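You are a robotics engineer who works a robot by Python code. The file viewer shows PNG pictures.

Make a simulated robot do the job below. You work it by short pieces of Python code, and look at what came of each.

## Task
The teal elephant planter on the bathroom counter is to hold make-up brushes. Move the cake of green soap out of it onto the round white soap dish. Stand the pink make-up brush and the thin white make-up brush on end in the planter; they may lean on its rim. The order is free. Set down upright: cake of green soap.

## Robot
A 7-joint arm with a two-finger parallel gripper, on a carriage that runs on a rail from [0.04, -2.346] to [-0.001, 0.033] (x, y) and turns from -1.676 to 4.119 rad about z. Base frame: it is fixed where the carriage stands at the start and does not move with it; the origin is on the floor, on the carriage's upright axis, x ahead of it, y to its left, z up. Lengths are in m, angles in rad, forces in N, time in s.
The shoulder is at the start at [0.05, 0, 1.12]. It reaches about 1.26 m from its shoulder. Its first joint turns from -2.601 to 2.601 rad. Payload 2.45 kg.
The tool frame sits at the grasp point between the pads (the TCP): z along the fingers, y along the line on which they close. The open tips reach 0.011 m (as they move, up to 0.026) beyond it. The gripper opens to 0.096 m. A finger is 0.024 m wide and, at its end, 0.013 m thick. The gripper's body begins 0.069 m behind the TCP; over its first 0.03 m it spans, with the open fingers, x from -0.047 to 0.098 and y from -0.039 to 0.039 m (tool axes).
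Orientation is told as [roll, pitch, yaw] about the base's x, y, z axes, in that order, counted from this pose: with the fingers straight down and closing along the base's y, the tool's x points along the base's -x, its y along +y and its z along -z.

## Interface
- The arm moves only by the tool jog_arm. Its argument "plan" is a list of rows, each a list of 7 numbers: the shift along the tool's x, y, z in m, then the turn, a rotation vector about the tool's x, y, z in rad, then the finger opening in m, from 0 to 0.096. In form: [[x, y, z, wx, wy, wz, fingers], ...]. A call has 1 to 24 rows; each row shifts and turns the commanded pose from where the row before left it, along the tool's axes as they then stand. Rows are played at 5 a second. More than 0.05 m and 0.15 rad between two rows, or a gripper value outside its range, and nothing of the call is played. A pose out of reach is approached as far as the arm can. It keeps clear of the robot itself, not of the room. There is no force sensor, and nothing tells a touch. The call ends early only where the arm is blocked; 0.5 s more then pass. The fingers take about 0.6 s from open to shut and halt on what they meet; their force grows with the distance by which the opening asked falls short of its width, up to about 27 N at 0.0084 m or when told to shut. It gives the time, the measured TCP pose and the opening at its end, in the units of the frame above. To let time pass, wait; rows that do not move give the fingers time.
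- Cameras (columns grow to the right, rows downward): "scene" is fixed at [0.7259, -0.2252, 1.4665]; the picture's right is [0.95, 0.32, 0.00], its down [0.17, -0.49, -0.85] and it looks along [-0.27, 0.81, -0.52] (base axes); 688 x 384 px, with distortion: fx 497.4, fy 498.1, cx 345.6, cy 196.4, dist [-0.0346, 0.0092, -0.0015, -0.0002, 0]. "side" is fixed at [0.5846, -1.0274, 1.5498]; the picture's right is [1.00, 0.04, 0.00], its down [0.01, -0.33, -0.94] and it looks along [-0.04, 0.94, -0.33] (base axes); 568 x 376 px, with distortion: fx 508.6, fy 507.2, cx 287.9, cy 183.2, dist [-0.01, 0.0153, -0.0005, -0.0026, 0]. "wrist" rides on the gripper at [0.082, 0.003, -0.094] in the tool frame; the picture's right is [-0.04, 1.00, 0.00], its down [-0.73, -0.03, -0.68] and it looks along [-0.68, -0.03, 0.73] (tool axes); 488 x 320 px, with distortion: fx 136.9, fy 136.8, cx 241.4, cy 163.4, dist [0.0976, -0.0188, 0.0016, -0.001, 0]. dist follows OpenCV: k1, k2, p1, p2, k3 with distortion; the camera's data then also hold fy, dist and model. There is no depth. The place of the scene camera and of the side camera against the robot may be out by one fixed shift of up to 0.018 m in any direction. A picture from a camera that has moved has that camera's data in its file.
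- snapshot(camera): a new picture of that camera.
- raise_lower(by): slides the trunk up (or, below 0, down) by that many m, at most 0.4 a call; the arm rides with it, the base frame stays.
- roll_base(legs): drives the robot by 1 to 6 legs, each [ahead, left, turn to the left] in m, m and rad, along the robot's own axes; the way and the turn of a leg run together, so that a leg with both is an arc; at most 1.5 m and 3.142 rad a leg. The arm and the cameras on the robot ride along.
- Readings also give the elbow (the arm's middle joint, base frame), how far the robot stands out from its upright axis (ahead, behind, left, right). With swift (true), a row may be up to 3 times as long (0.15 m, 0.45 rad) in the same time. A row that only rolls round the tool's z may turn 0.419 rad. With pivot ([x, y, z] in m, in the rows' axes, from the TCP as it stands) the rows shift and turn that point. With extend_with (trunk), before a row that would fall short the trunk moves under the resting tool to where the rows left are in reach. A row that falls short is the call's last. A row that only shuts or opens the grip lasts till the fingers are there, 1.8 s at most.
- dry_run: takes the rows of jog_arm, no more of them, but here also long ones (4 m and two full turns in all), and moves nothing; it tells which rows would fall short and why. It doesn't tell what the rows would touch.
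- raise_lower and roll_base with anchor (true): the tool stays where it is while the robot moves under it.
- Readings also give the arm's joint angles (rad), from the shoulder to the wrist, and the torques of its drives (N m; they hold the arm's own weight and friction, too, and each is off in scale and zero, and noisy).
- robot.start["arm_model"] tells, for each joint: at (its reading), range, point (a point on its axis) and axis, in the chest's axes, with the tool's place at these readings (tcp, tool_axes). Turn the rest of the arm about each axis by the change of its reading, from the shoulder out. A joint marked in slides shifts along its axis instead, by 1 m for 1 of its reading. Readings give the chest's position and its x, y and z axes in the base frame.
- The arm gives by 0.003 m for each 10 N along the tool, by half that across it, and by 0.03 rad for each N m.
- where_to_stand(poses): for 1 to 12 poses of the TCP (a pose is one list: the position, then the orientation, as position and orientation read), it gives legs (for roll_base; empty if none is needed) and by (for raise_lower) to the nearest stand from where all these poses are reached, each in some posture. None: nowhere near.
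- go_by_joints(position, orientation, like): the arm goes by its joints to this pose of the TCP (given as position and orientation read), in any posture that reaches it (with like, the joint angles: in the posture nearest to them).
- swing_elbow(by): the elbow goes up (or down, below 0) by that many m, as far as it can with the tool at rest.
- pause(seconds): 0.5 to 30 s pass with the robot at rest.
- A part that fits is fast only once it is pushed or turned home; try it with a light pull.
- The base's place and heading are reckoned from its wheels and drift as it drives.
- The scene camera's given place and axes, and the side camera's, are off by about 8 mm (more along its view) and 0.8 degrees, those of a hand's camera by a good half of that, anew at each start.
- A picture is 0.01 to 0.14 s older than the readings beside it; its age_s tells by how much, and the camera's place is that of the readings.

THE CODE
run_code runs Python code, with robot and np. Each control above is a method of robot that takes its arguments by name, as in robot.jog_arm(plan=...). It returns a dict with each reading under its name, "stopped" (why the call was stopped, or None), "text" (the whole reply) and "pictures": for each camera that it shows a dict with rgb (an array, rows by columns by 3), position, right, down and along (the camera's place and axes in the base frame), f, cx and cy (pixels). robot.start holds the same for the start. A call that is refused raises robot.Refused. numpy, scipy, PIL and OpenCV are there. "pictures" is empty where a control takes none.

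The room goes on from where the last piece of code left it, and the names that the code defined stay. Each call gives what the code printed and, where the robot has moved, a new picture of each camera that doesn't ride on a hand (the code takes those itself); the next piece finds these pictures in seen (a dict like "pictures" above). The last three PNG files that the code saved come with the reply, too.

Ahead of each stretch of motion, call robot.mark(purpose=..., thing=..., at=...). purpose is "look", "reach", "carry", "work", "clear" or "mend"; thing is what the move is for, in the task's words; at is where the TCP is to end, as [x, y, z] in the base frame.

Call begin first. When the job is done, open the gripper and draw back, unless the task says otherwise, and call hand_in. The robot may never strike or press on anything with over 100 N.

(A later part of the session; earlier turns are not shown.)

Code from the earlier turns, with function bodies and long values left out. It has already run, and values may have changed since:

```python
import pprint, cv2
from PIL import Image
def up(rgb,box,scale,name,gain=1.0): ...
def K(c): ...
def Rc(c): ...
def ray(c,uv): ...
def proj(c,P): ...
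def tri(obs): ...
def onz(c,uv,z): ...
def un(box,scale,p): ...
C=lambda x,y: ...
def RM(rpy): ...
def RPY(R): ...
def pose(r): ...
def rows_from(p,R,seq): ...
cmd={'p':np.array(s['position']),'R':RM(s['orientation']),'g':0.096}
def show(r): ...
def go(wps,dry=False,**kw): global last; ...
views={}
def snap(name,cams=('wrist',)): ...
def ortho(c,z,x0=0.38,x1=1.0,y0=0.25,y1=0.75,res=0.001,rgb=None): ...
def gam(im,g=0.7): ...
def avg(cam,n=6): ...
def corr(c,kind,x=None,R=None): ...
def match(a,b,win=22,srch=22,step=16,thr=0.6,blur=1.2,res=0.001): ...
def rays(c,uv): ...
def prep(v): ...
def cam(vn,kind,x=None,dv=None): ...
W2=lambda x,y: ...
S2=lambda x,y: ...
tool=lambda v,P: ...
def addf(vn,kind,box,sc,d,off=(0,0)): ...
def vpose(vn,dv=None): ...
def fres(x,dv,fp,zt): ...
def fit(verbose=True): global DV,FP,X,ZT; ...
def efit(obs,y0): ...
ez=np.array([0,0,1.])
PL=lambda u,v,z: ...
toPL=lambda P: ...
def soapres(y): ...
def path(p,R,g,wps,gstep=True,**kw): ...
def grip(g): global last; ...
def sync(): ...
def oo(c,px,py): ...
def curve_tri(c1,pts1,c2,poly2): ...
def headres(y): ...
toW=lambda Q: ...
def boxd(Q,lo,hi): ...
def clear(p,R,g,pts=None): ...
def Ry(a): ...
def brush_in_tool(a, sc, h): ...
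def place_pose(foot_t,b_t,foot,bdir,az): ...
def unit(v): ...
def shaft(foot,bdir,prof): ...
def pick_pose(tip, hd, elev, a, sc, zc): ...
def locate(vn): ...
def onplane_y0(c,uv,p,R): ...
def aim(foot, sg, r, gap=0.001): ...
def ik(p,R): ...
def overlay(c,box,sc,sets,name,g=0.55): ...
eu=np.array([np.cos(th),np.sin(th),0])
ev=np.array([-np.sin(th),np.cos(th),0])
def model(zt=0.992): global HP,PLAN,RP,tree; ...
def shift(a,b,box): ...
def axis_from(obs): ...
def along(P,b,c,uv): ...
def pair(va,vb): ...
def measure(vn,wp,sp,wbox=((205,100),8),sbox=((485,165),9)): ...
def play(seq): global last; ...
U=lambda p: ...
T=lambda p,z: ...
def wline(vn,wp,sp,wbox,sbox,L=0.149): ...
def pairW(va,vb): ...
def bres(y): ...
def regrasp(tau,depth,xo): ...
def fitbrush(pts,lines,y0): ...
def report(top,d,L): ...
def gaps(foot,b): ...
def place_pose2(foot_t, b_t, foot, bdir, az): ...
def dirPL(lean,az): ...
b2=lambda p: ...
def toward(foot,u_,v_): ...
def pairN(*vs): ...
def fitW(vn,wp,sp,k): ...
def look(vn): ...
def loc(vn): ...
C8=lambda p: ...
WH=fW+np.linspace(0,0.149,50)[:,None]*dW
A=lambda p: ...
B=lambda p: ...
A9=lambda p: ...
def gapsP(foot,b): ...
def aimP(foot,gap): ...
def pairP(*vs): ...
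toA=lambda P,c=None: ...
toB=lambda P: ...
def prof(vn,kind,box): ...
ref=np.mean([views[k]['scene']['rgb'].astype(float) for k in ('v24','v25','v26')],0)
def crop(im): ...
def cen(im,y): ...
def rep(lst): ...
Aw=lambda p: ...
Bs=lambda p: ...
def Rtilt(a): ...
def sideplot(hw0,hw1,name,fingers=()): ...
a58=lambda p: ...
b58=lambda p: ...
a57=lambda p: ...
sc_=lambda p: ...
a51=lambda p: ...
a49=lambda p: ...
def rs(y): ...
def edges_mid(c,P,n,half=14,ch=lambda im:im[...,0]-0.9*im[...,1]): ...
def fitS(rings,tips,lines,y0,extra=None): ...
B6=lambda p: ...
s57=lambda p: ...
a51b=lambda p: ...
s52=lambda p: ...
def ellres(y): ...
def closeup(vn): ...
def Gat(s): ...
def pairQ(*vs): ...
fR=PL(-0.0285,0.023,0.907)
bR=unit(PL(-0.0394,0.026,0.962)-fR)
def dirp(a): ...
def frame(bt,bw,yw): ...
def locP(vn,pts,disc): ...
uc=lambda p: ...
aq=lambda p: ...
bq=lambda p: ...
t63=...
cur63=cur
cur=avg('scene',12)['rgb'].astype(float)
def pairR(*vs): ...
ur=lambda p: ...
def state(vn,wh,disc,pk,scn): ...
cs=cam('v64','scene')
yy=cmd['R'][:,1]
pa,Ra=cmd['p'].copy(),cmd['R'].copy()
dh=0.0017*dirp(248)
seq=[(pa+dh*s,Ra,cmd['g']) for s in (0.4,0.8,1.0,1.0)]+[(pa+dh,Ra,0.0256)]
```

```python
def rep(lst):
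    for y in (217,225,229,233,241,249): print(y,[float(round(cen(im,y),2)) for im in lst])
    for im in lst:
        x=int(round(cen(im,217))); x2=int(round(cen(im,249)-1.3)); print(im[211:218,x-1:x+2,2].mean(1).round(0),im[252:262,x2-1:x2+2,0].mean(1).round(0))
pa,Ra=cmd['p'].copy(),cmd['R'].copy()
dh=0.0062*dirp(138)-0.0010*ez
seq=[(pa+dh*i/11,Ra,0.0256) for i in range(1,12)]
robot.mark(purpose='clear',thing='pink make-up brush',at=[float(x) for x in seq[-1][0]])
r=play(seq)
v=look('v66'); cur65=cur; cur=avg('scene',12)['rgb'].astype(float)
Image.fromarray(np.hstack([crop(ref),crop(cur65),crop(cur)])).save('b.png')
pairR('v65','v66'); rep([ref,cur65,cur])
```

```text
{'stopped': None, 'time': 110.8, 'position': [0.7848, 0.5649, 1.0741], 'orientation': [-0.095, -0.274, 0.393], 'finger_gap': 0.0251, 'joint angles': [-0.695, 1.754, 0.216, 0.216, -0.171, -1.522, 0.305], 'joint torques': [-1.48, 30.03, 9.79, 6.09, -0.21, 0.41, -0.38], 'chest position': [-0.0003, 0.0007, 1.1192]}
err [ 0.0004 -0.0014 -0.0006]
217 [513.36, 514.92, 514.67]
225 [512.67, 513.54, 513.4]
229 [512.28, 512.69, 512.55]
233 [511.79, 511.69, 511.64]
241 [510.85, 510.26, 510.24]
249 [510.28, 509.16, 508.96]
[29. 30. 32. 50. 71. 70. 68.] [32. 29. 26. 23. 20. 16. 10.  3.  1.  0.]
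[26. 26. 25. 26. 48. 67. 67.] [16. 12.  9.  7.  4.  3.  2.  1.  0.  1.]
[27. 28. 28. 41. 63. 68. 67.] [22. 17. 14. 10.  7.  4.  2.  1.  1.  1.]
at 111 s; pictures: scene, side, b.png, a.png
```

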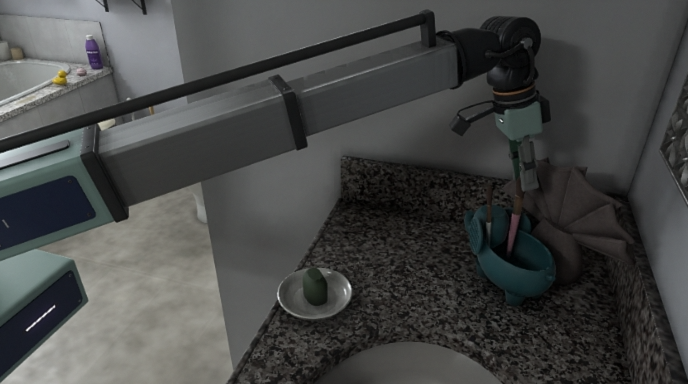

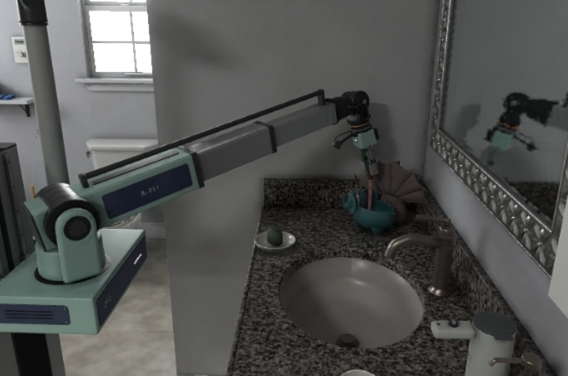

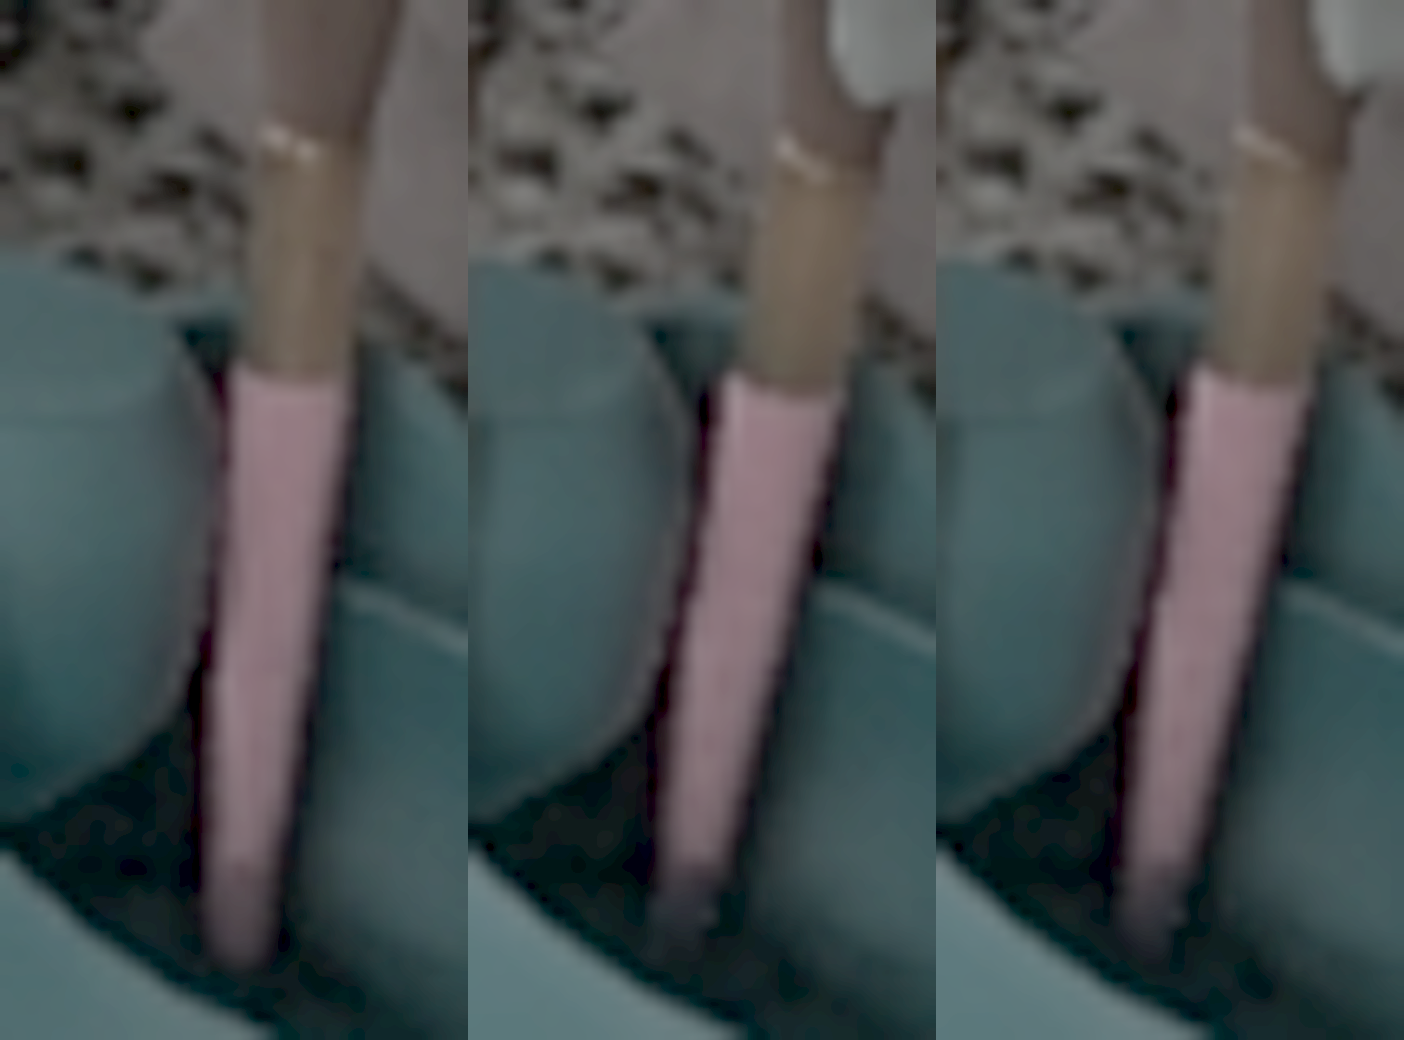

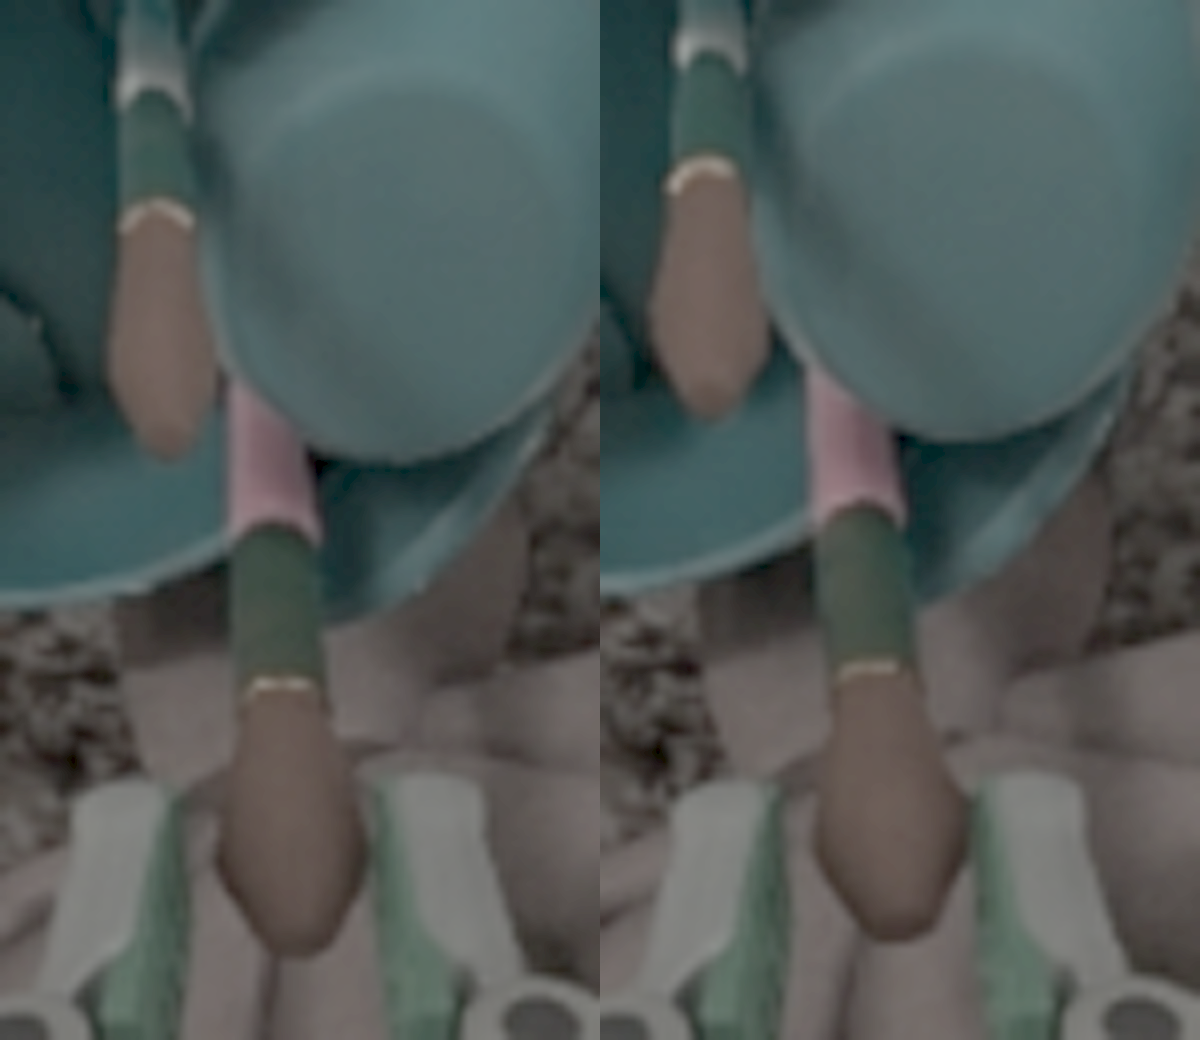

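```python
pa,Ra=cmd['p'].copy(),cmd['R'].copy()
dh=0.0026*dirp(150)
seq=[(pa+dh*i/6,Ra,0.0256) for i in range(1,7)]
robot.mark(purpose='clear',thing='pink make-up brush',at=[float(x) for x in seq[-1][0]])
r=play(seq)
v=look('v67'); cur66=cur; cur=avg('scene',12)['rgb'].astype(float)
Image.fromarray(np.hstack([crop(ref),crop(cur66),crop(cur)])).save('b.png')
pairR('v66','v67'); rep([ref,cur66,cur])
```

```text
{'stopped': None, 'time': 112.2, 'position': [0.784, 0.5673, 1.0748], 'orientation': [-0.095, -0.274, 0.393], 'finger_gap': 0.0251, 'joint angles': [-0.698, 1.752, 0.216, 0.216, -0.173, -1.52, 0.307], 'joint torques': [-0.22, 30.84, 9.59, 5.95, -0.12, 0.4, -0.24], 'chest position': [-0.0003, 0.0007, 1.1192]}
err [ 0.0001 -0.0015  0.0001]
217 [513.36, 514.67, 513.73]
225 [512.67, 513.4, 512.53]
229 [512.28, 512.55, 511.8]
233 [511.79, 511.64, 511.07]
241 [510.85, 510.24, 509.96]
249 [510.28, 508.96, 508.57]
[29. 30. 32. 50. 71. 70. 68.] [32. 29. 26. 23. 20. 16. 10.  3.  1.  0.]
[27. 28. 28. 41. 63. 68. 67.] [22. 17. 14. 10.  7.  4.  2.  1.  1.  1.]
[28. 28. 29. 47. 68. 68. 67.] [23. 17. 14. 11.  7.  4.  3.  1.  0.  5.]
at 112 s; pictures: scene, side, b.png, a.png
```

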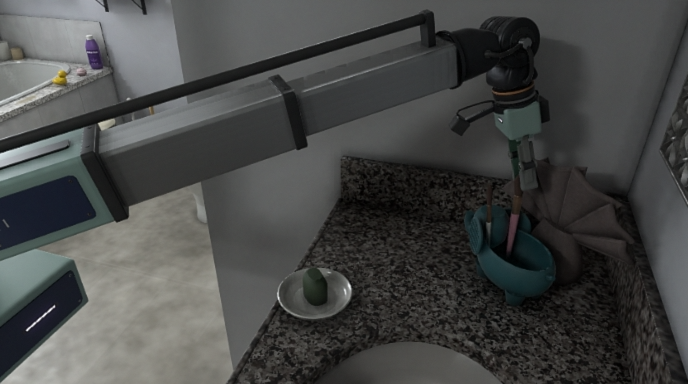

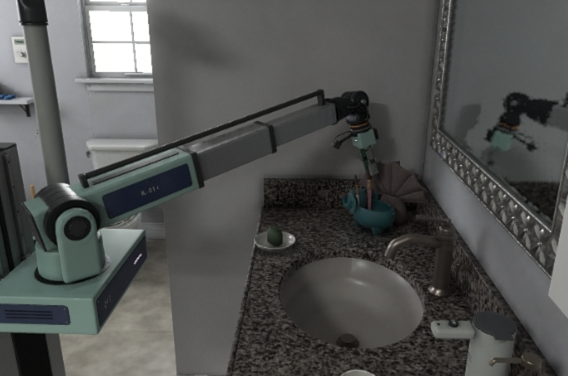

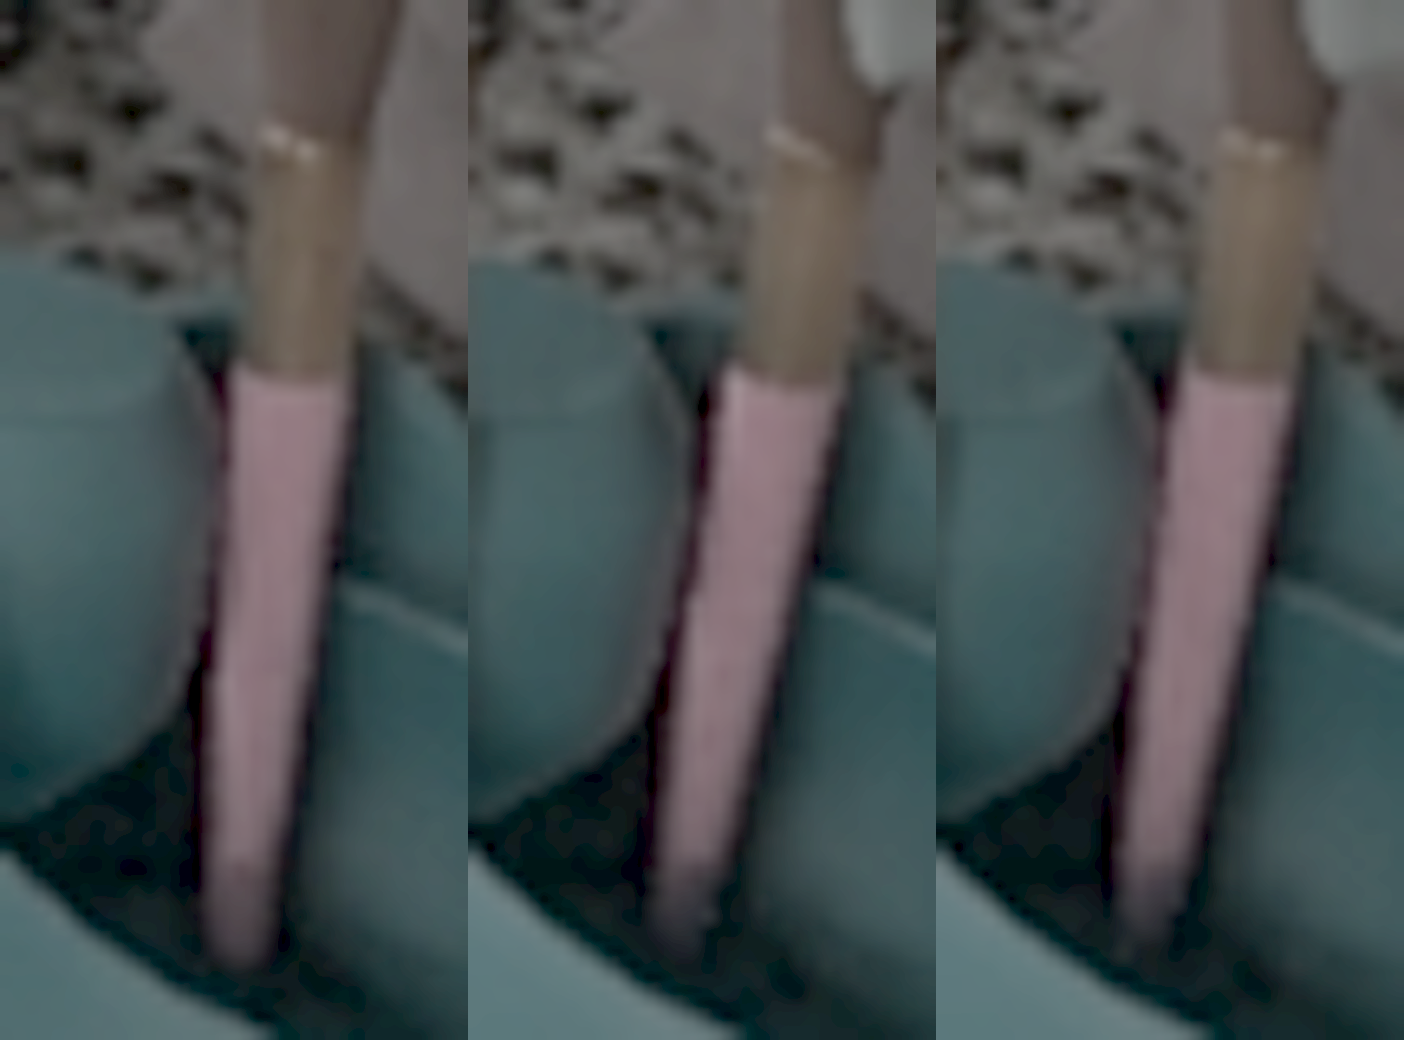

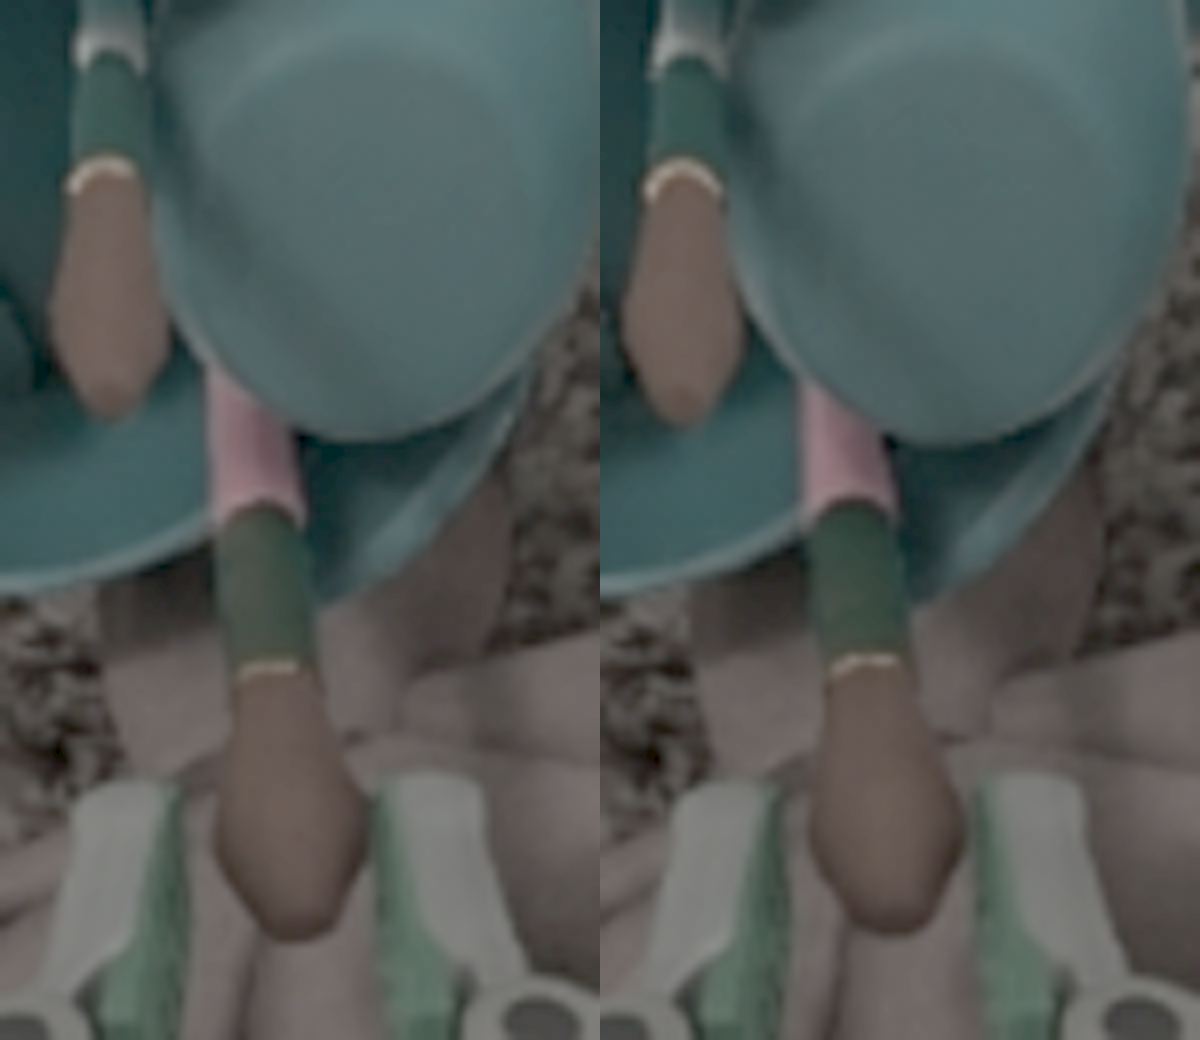

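```python
pa,Ra=cmd['p'].copy(),cmd['R'].copy()
dh=0.0019*dirp(175)
seq=[(pa+dh*i/4,Ra,0.0256) for i in range(1,5)]
robot.mark(purpose='clear',thing='pink make-up brush',at=[float(x) for x in seq[-1][0]])
r=play(seq)
v=look('v68'); cur67=cur; cur=avg('scene',12)['rgb'].astype(float)
Image.fromarray(np.hstack([crop(ref),crop(cur67),crop(cur)])).save('b.png')
pairR('v67','v68'); rep([ref,cur67,cur])
```

```text
{'stopped': None, 'time': 113.1, 'position': [0.7833, 0.569, 1.0734], 'orientation': [-0.095, -0.274, 0.393], 'finger_gap': 0.0251, 'joint angles': [-0.7, 1.752, 0.216, 0.216, -0.173, -1.52, 0.311], 'joint torques': [-0.54, 29.55, 10.26, 6.09, -0.18, 0.45, -0.26], 'chest position': [-0.0003, 0.0007, 1.1192]}
err [ 0.0006 -0.0013 -0.0013]
217 [513.36, 513.73, 513.78]
225 [512.67, 512.53, 512.52]
229 [512.28, 511.8, 511.81]
233 [511.79, 511.07, 511.11]
241 [510.85, 509.96, 509.94]
249 [510.28, 508.57, 508.52]
[29. 30. 32. 50. 71. 70. 68.] [32. 29. 26. 23. 20. 16. 10.  3.  1.  0.]
[28. 28. 29. 47. 68. 68. 67.] [23. 17. 14. 11.  7.  4.  3.  1.  0.  5.]
[28. 28. 29. 48. 68. 68. 67.] [23. 17. 14. 10.  7.  4.  3.  2.  0.  5.]
at 113 s; pictures: scene, side, b.png, a.png
```

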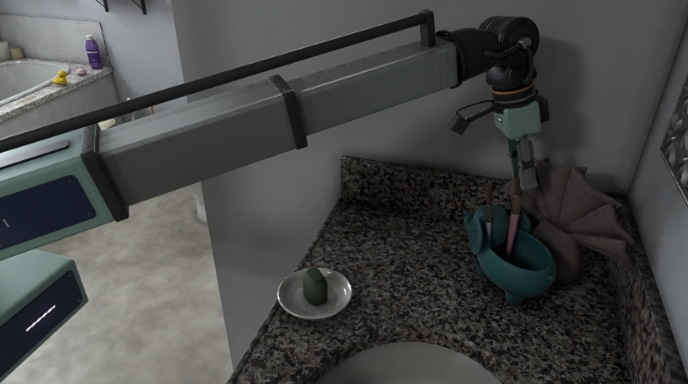

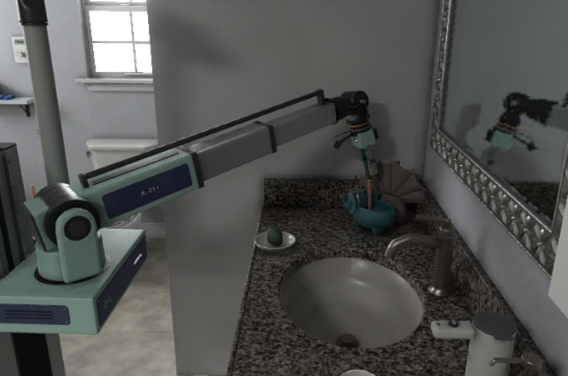

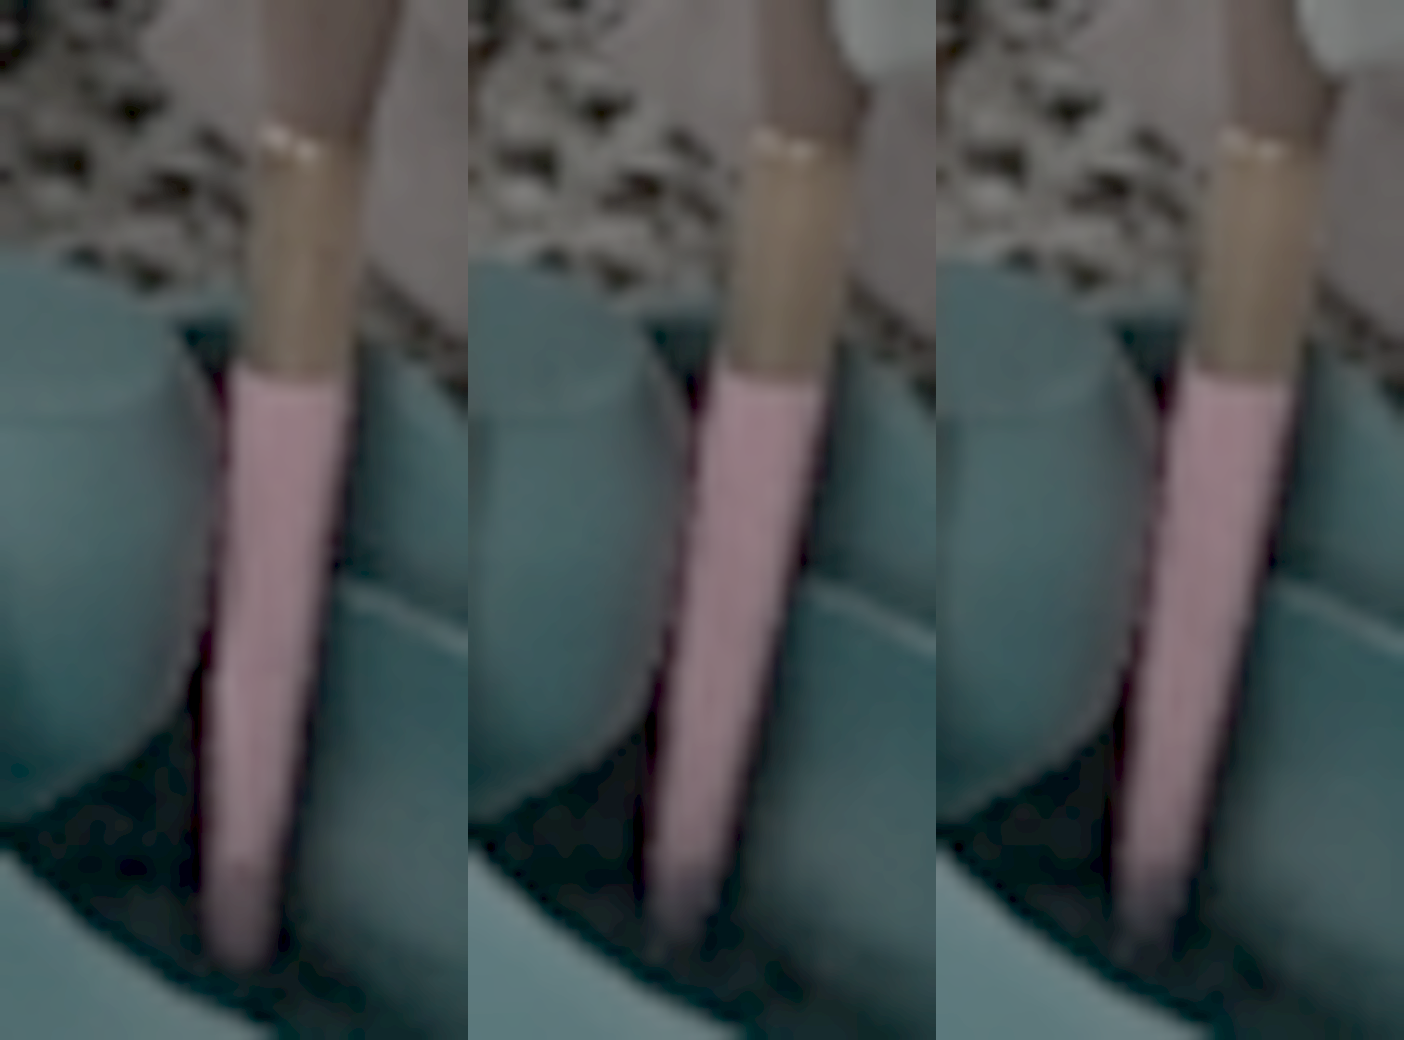

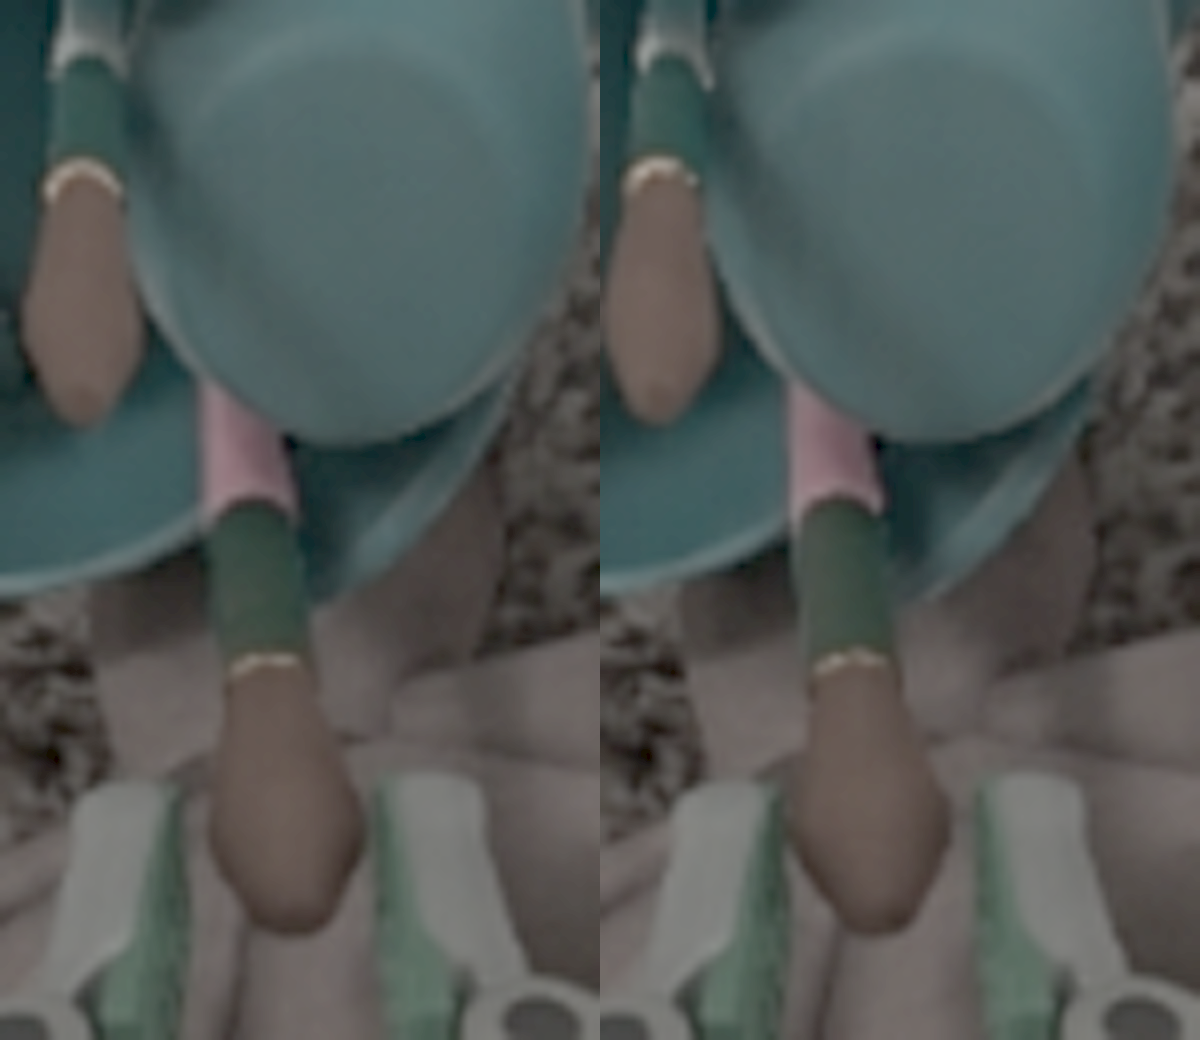

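```python
pa,Ra=cmd['p'].copy(),cmd['R'].copy()
pe=np.array([0.66,0.46,1.20])
seq=[(pa,Ra,0.042)]+path(pa,Ra,0.042,[(pa+np.array([-0.003,-0.001,0.04]),Ra,0.06),(pa+np.array([-0.04,-0.035,0.095]),Ra,0.06),(pe,Ra,0.06)],vmax=0.03)
PINKs=PL(-0.032,0.020,0.907)+np.linspace(0,0.162,60)[:,None]*unit(PL(-0.0398,0.0255,0.962)-PL(-0.032,0.020,0.907))
cl=[(float(min(clear(p,R,g,WH))),float(min(clear(p,R,g,PINKs)))) for p,R,g in seq]; print(cl)
assert min(min(c) for c in cl)>0.015
robot.mark(purpose='clear',thing='pink make-up brush',at=[float(x) for x in pe])
r=play(seq)
v=look('v69'); cur68=cur; cur=avg('scene',12)['rgb'].astype(float); rep([cur68,cur])
Image.fromarray(gam(cv2.resize(v['scene']['rgb'][150:330,260:600],None,fx=4,fy=4,interpolation=cv2.INTER_CUBIC),0.55)).save('a.png')
sd=avg('side',8); v['side']=sd
Image.fromarray(gam(cv2.resize(sd['rgb'][150:265,245:430],None,fx=7,fy=7,interpolation=cv2.INTER_CUBIC),0.55)).save('b.png')
Image.fromarray(gam(cv2.resize(v['wrist']['rgb'],None,fx=3,fy=3,interpolation=cv2.INTER_CUBIC),0.55)).save('c.png')
```

```text
[(0.051, 0.0191), (0.0554, 0.0294), (0.0608, 0.0311), (0.0701, 0.0458), (0.0816, 0.0664), (0.0889, 0.0857), (0.0983, 0.1041), (0.1116, 0.1244), (0.1245, 0.1464), (0.1355, 0.1648), (0.1415, 0.1743)]
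{'stopped': None, 'time': 116.0, 'position': [0.661, 0.4585, 1.2005], 'orientation': [-0.095, -0.275, 0.393], 'finger_gap': 0.0603, 'joint angles': [-0.691, 1.953, 0.154, 0.154, -0.173, -1.716, 0.267], 'joint torques': [-0.39, 25.25, 17.25, 11.74, -0.19, 0.35, -0.27], 'chest position': [-0.0003, 0.0007, 1.1192]}
err [ 0.001  -0.0015  0.0005]
217 [513.78, 513.75]
225 [512.52, 512.47]
229 [511.81, 511.85]
233 [511.11, 511.12]
241 [509.94, 509.92]
249 [508.52, 508.59]
[28. 28. 29. 48. 68. 68. 67.] [23. 17. 14. 10.  7.  4.  3.  2.  0.  5.]
[28. 28. 29. 47. 67. 67. 66.] [23. 17. 14. 11.  7.  4.  3.  1.  0.  5.]
at 116 s; pictures: scene, side, a.png, b.png, c.png
```

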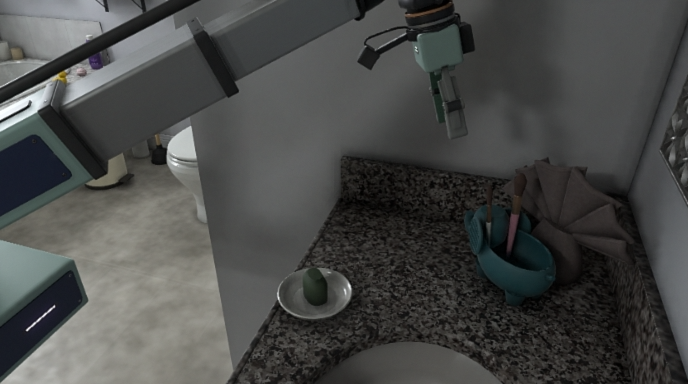

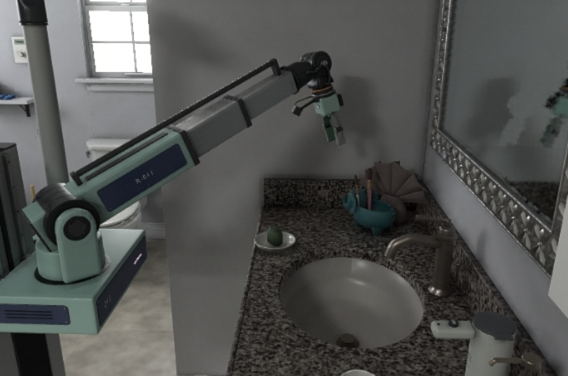

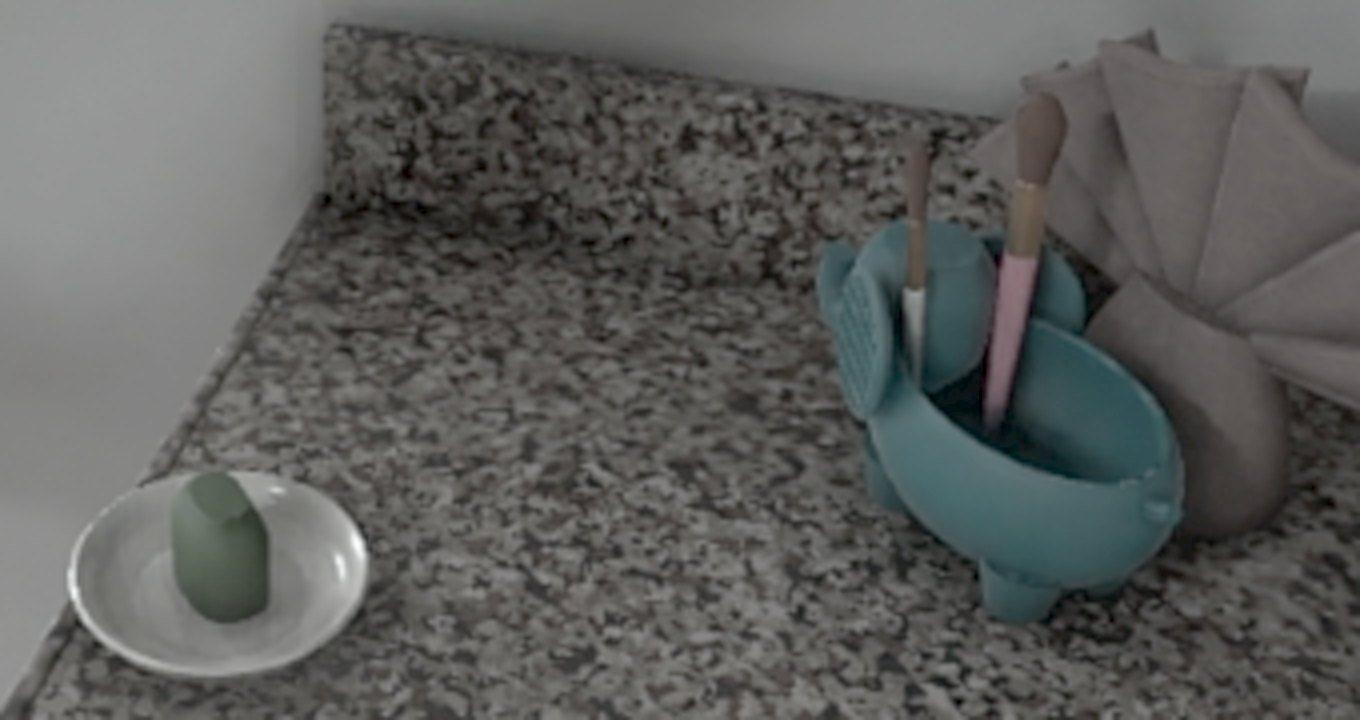

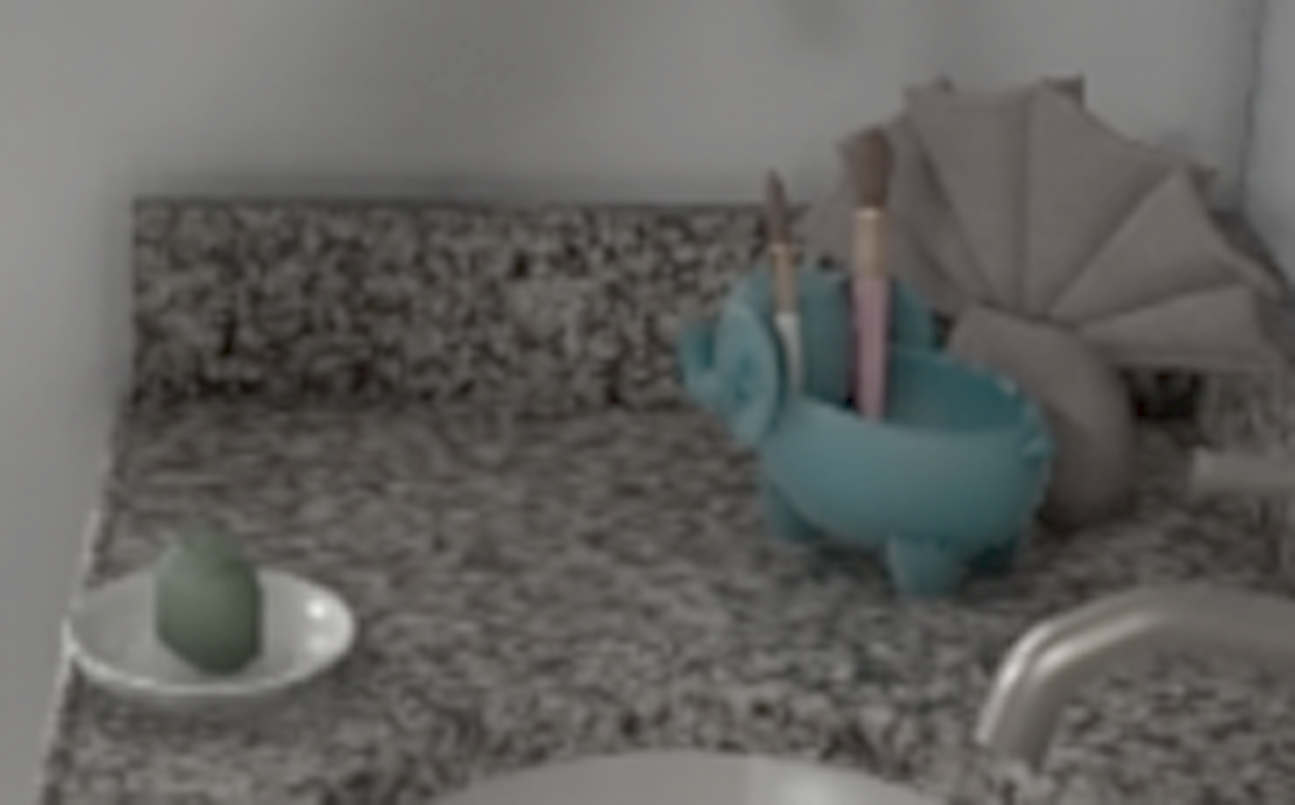

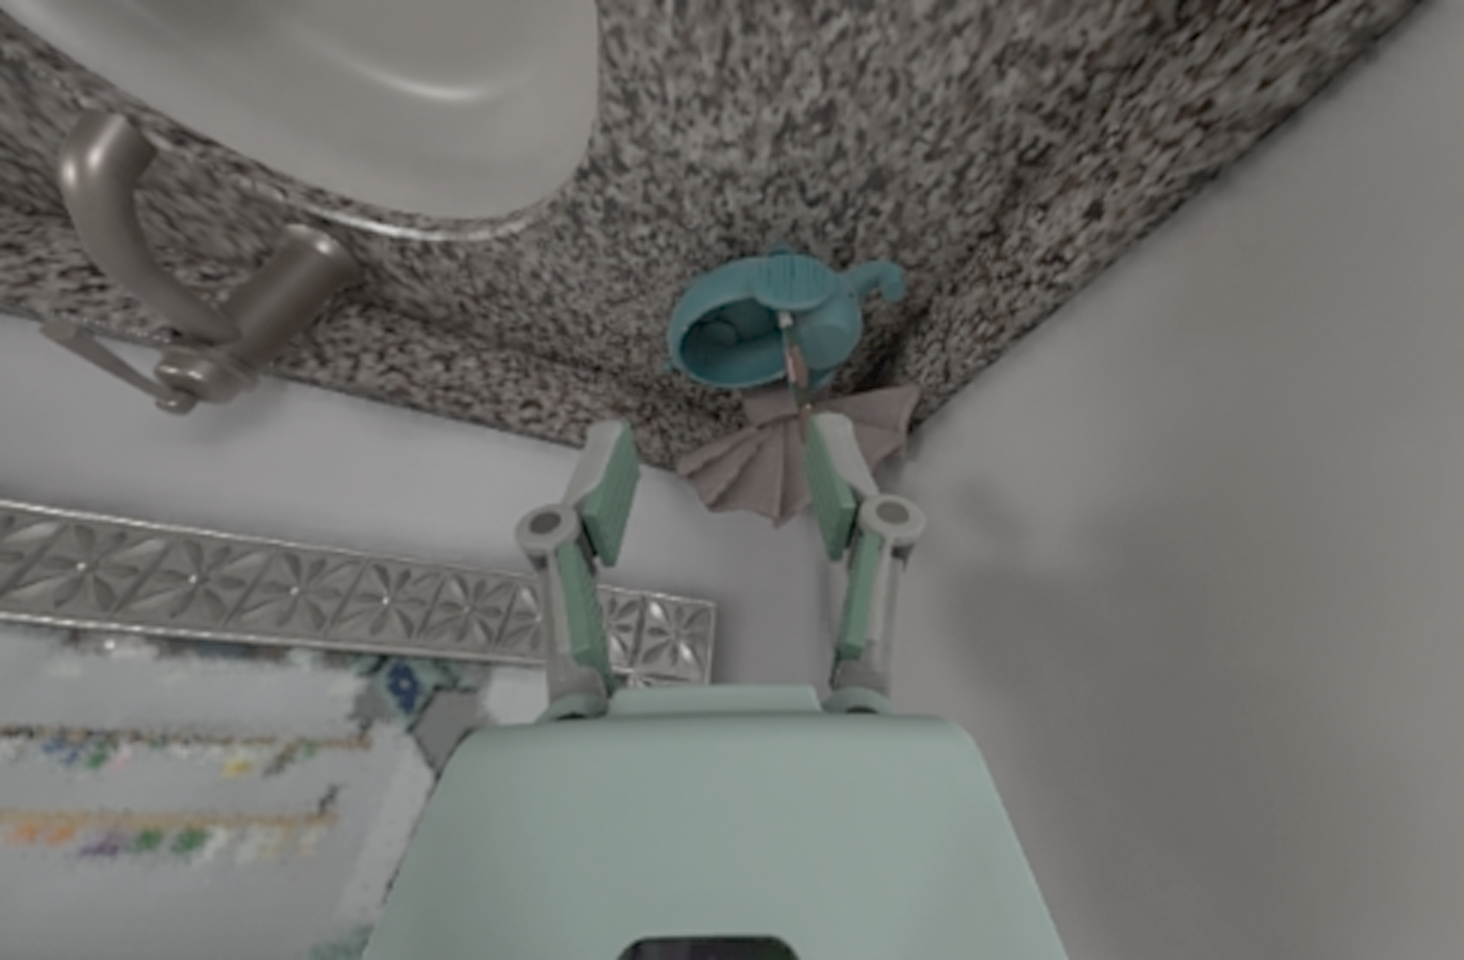

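```python
r=robot.pause(seconds=3); last=r
cur69=cur; cur=avg('scene',12)['rgb'].astype(float); rep([cur69,cur])
print('brush area change',np.abs(cur-cur69)[170:265,478:535].mean().round(2),np.abs(cur-cur69)[170:265,478:535].max())
def gshift(a,b,box):
    x0,y0,x1,y1=box; f=lambda im:cv2.GaussianBlur(im[y0:y1,x0:x1].astype(np.float32).mean(2),(0,0),0.8)
    w=np.eye(2,3,dtype=np.float32); cv2.findTransformECC(f(a),f(b),w,cv2.MOTION_TRANSLATION); return w[:,2].round(2)
s0=views['v0']['scene']['rgb']
print('planter',shift({'rgb':s0},{'rgb':cur},(480,275,556,305)),'fan',gshift(s0,cur,(540,155,635,260)),'dish',gshift(s0,cur,(275,305,355,325)))
print('white since release',gshift(views['v49']['scene']['rgb'],cur,(484,205,495,245)))
Image.fromarray(np.vstack([np.hstack([s0,cur.astype(np.uint8)]),np.hstack([np.pad(robot.start['pictures']['side']['rgb'],((0,0),(60,60),(0,0))),np.pad(avg('side',4)['rgb'],((0,0),(60,60),(0,0)))])])).save('a.png')
```

```text
217 [513.75, 513.71]
225 [512.47, 512.51]
229 [511.85, 511.87]
233 [511.12, 511.11]
241 [509.92, 509.91]
249 [508.59, 508.55]
[28. 28. 29. 47. 67. 67. 66.] [23. 17. 14. 11.  7.  4.  3.  1.  0.  5.]
[28. 28. 29. 47. 67. 67. 66.] [23. 17. 14. 10.  7.  4.  3.  1.  0.  5.]
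brush area change 0.26 2.0
planter [ 0.11 -0.03] fan [0.15 0.1 ] dish [-0.01  0.61]
white since release [-0.07 -0.16]
at 119 s; pictures: scene, side, a.png
```

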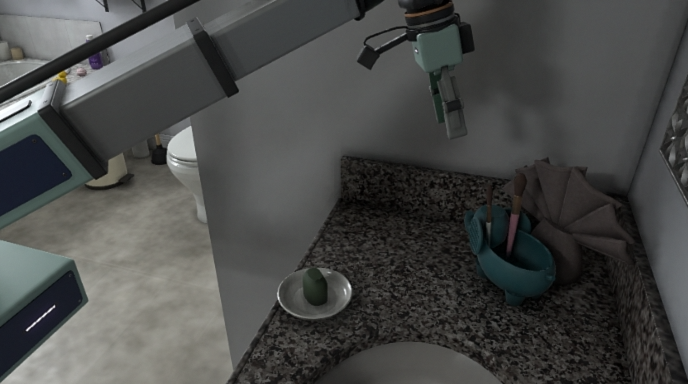

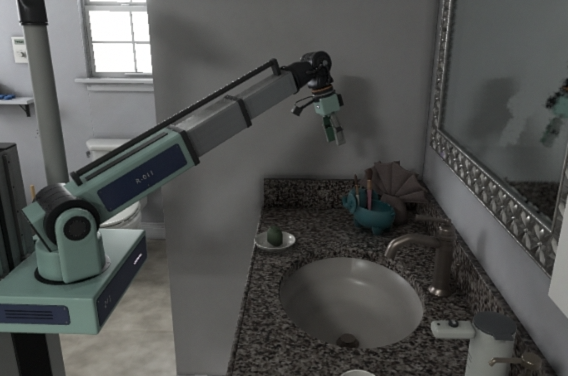

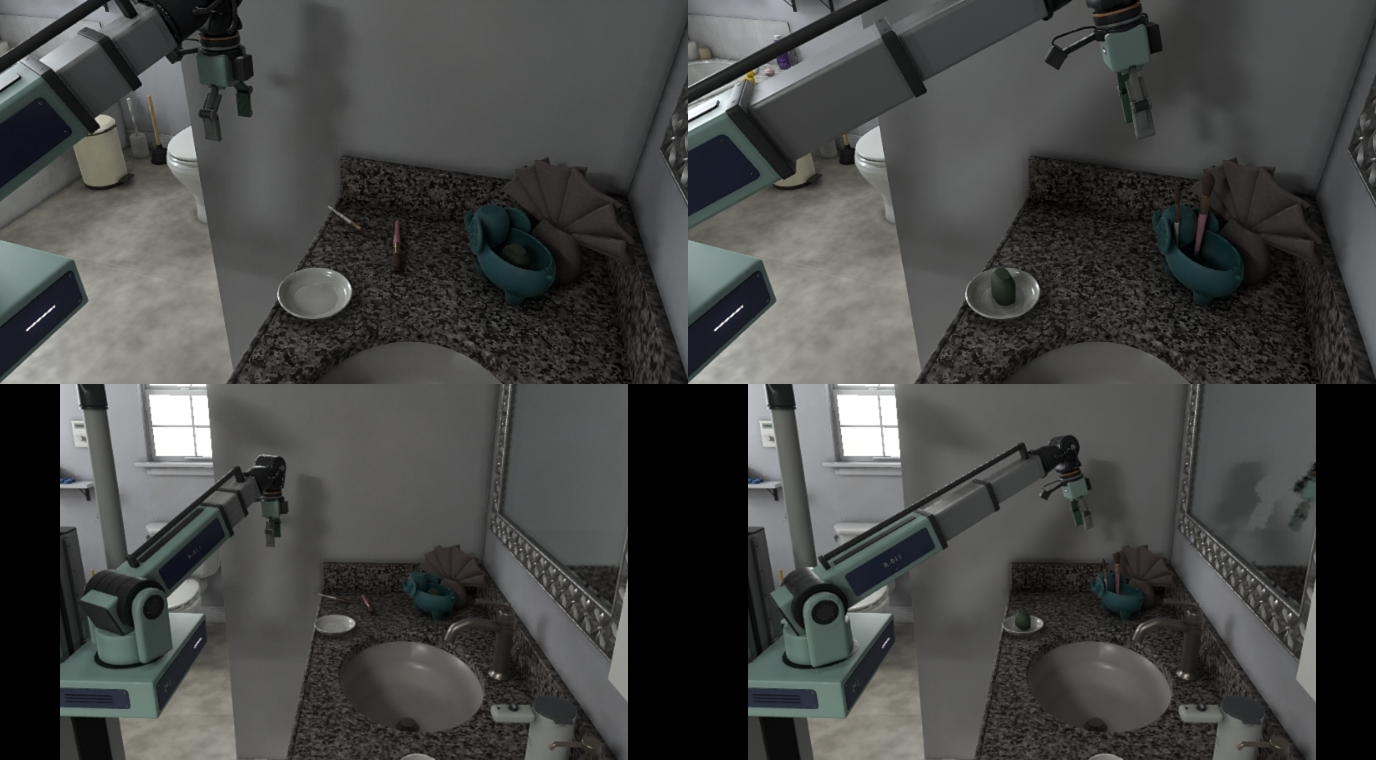

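Request:
hand_in()

```text
Handed in.
```

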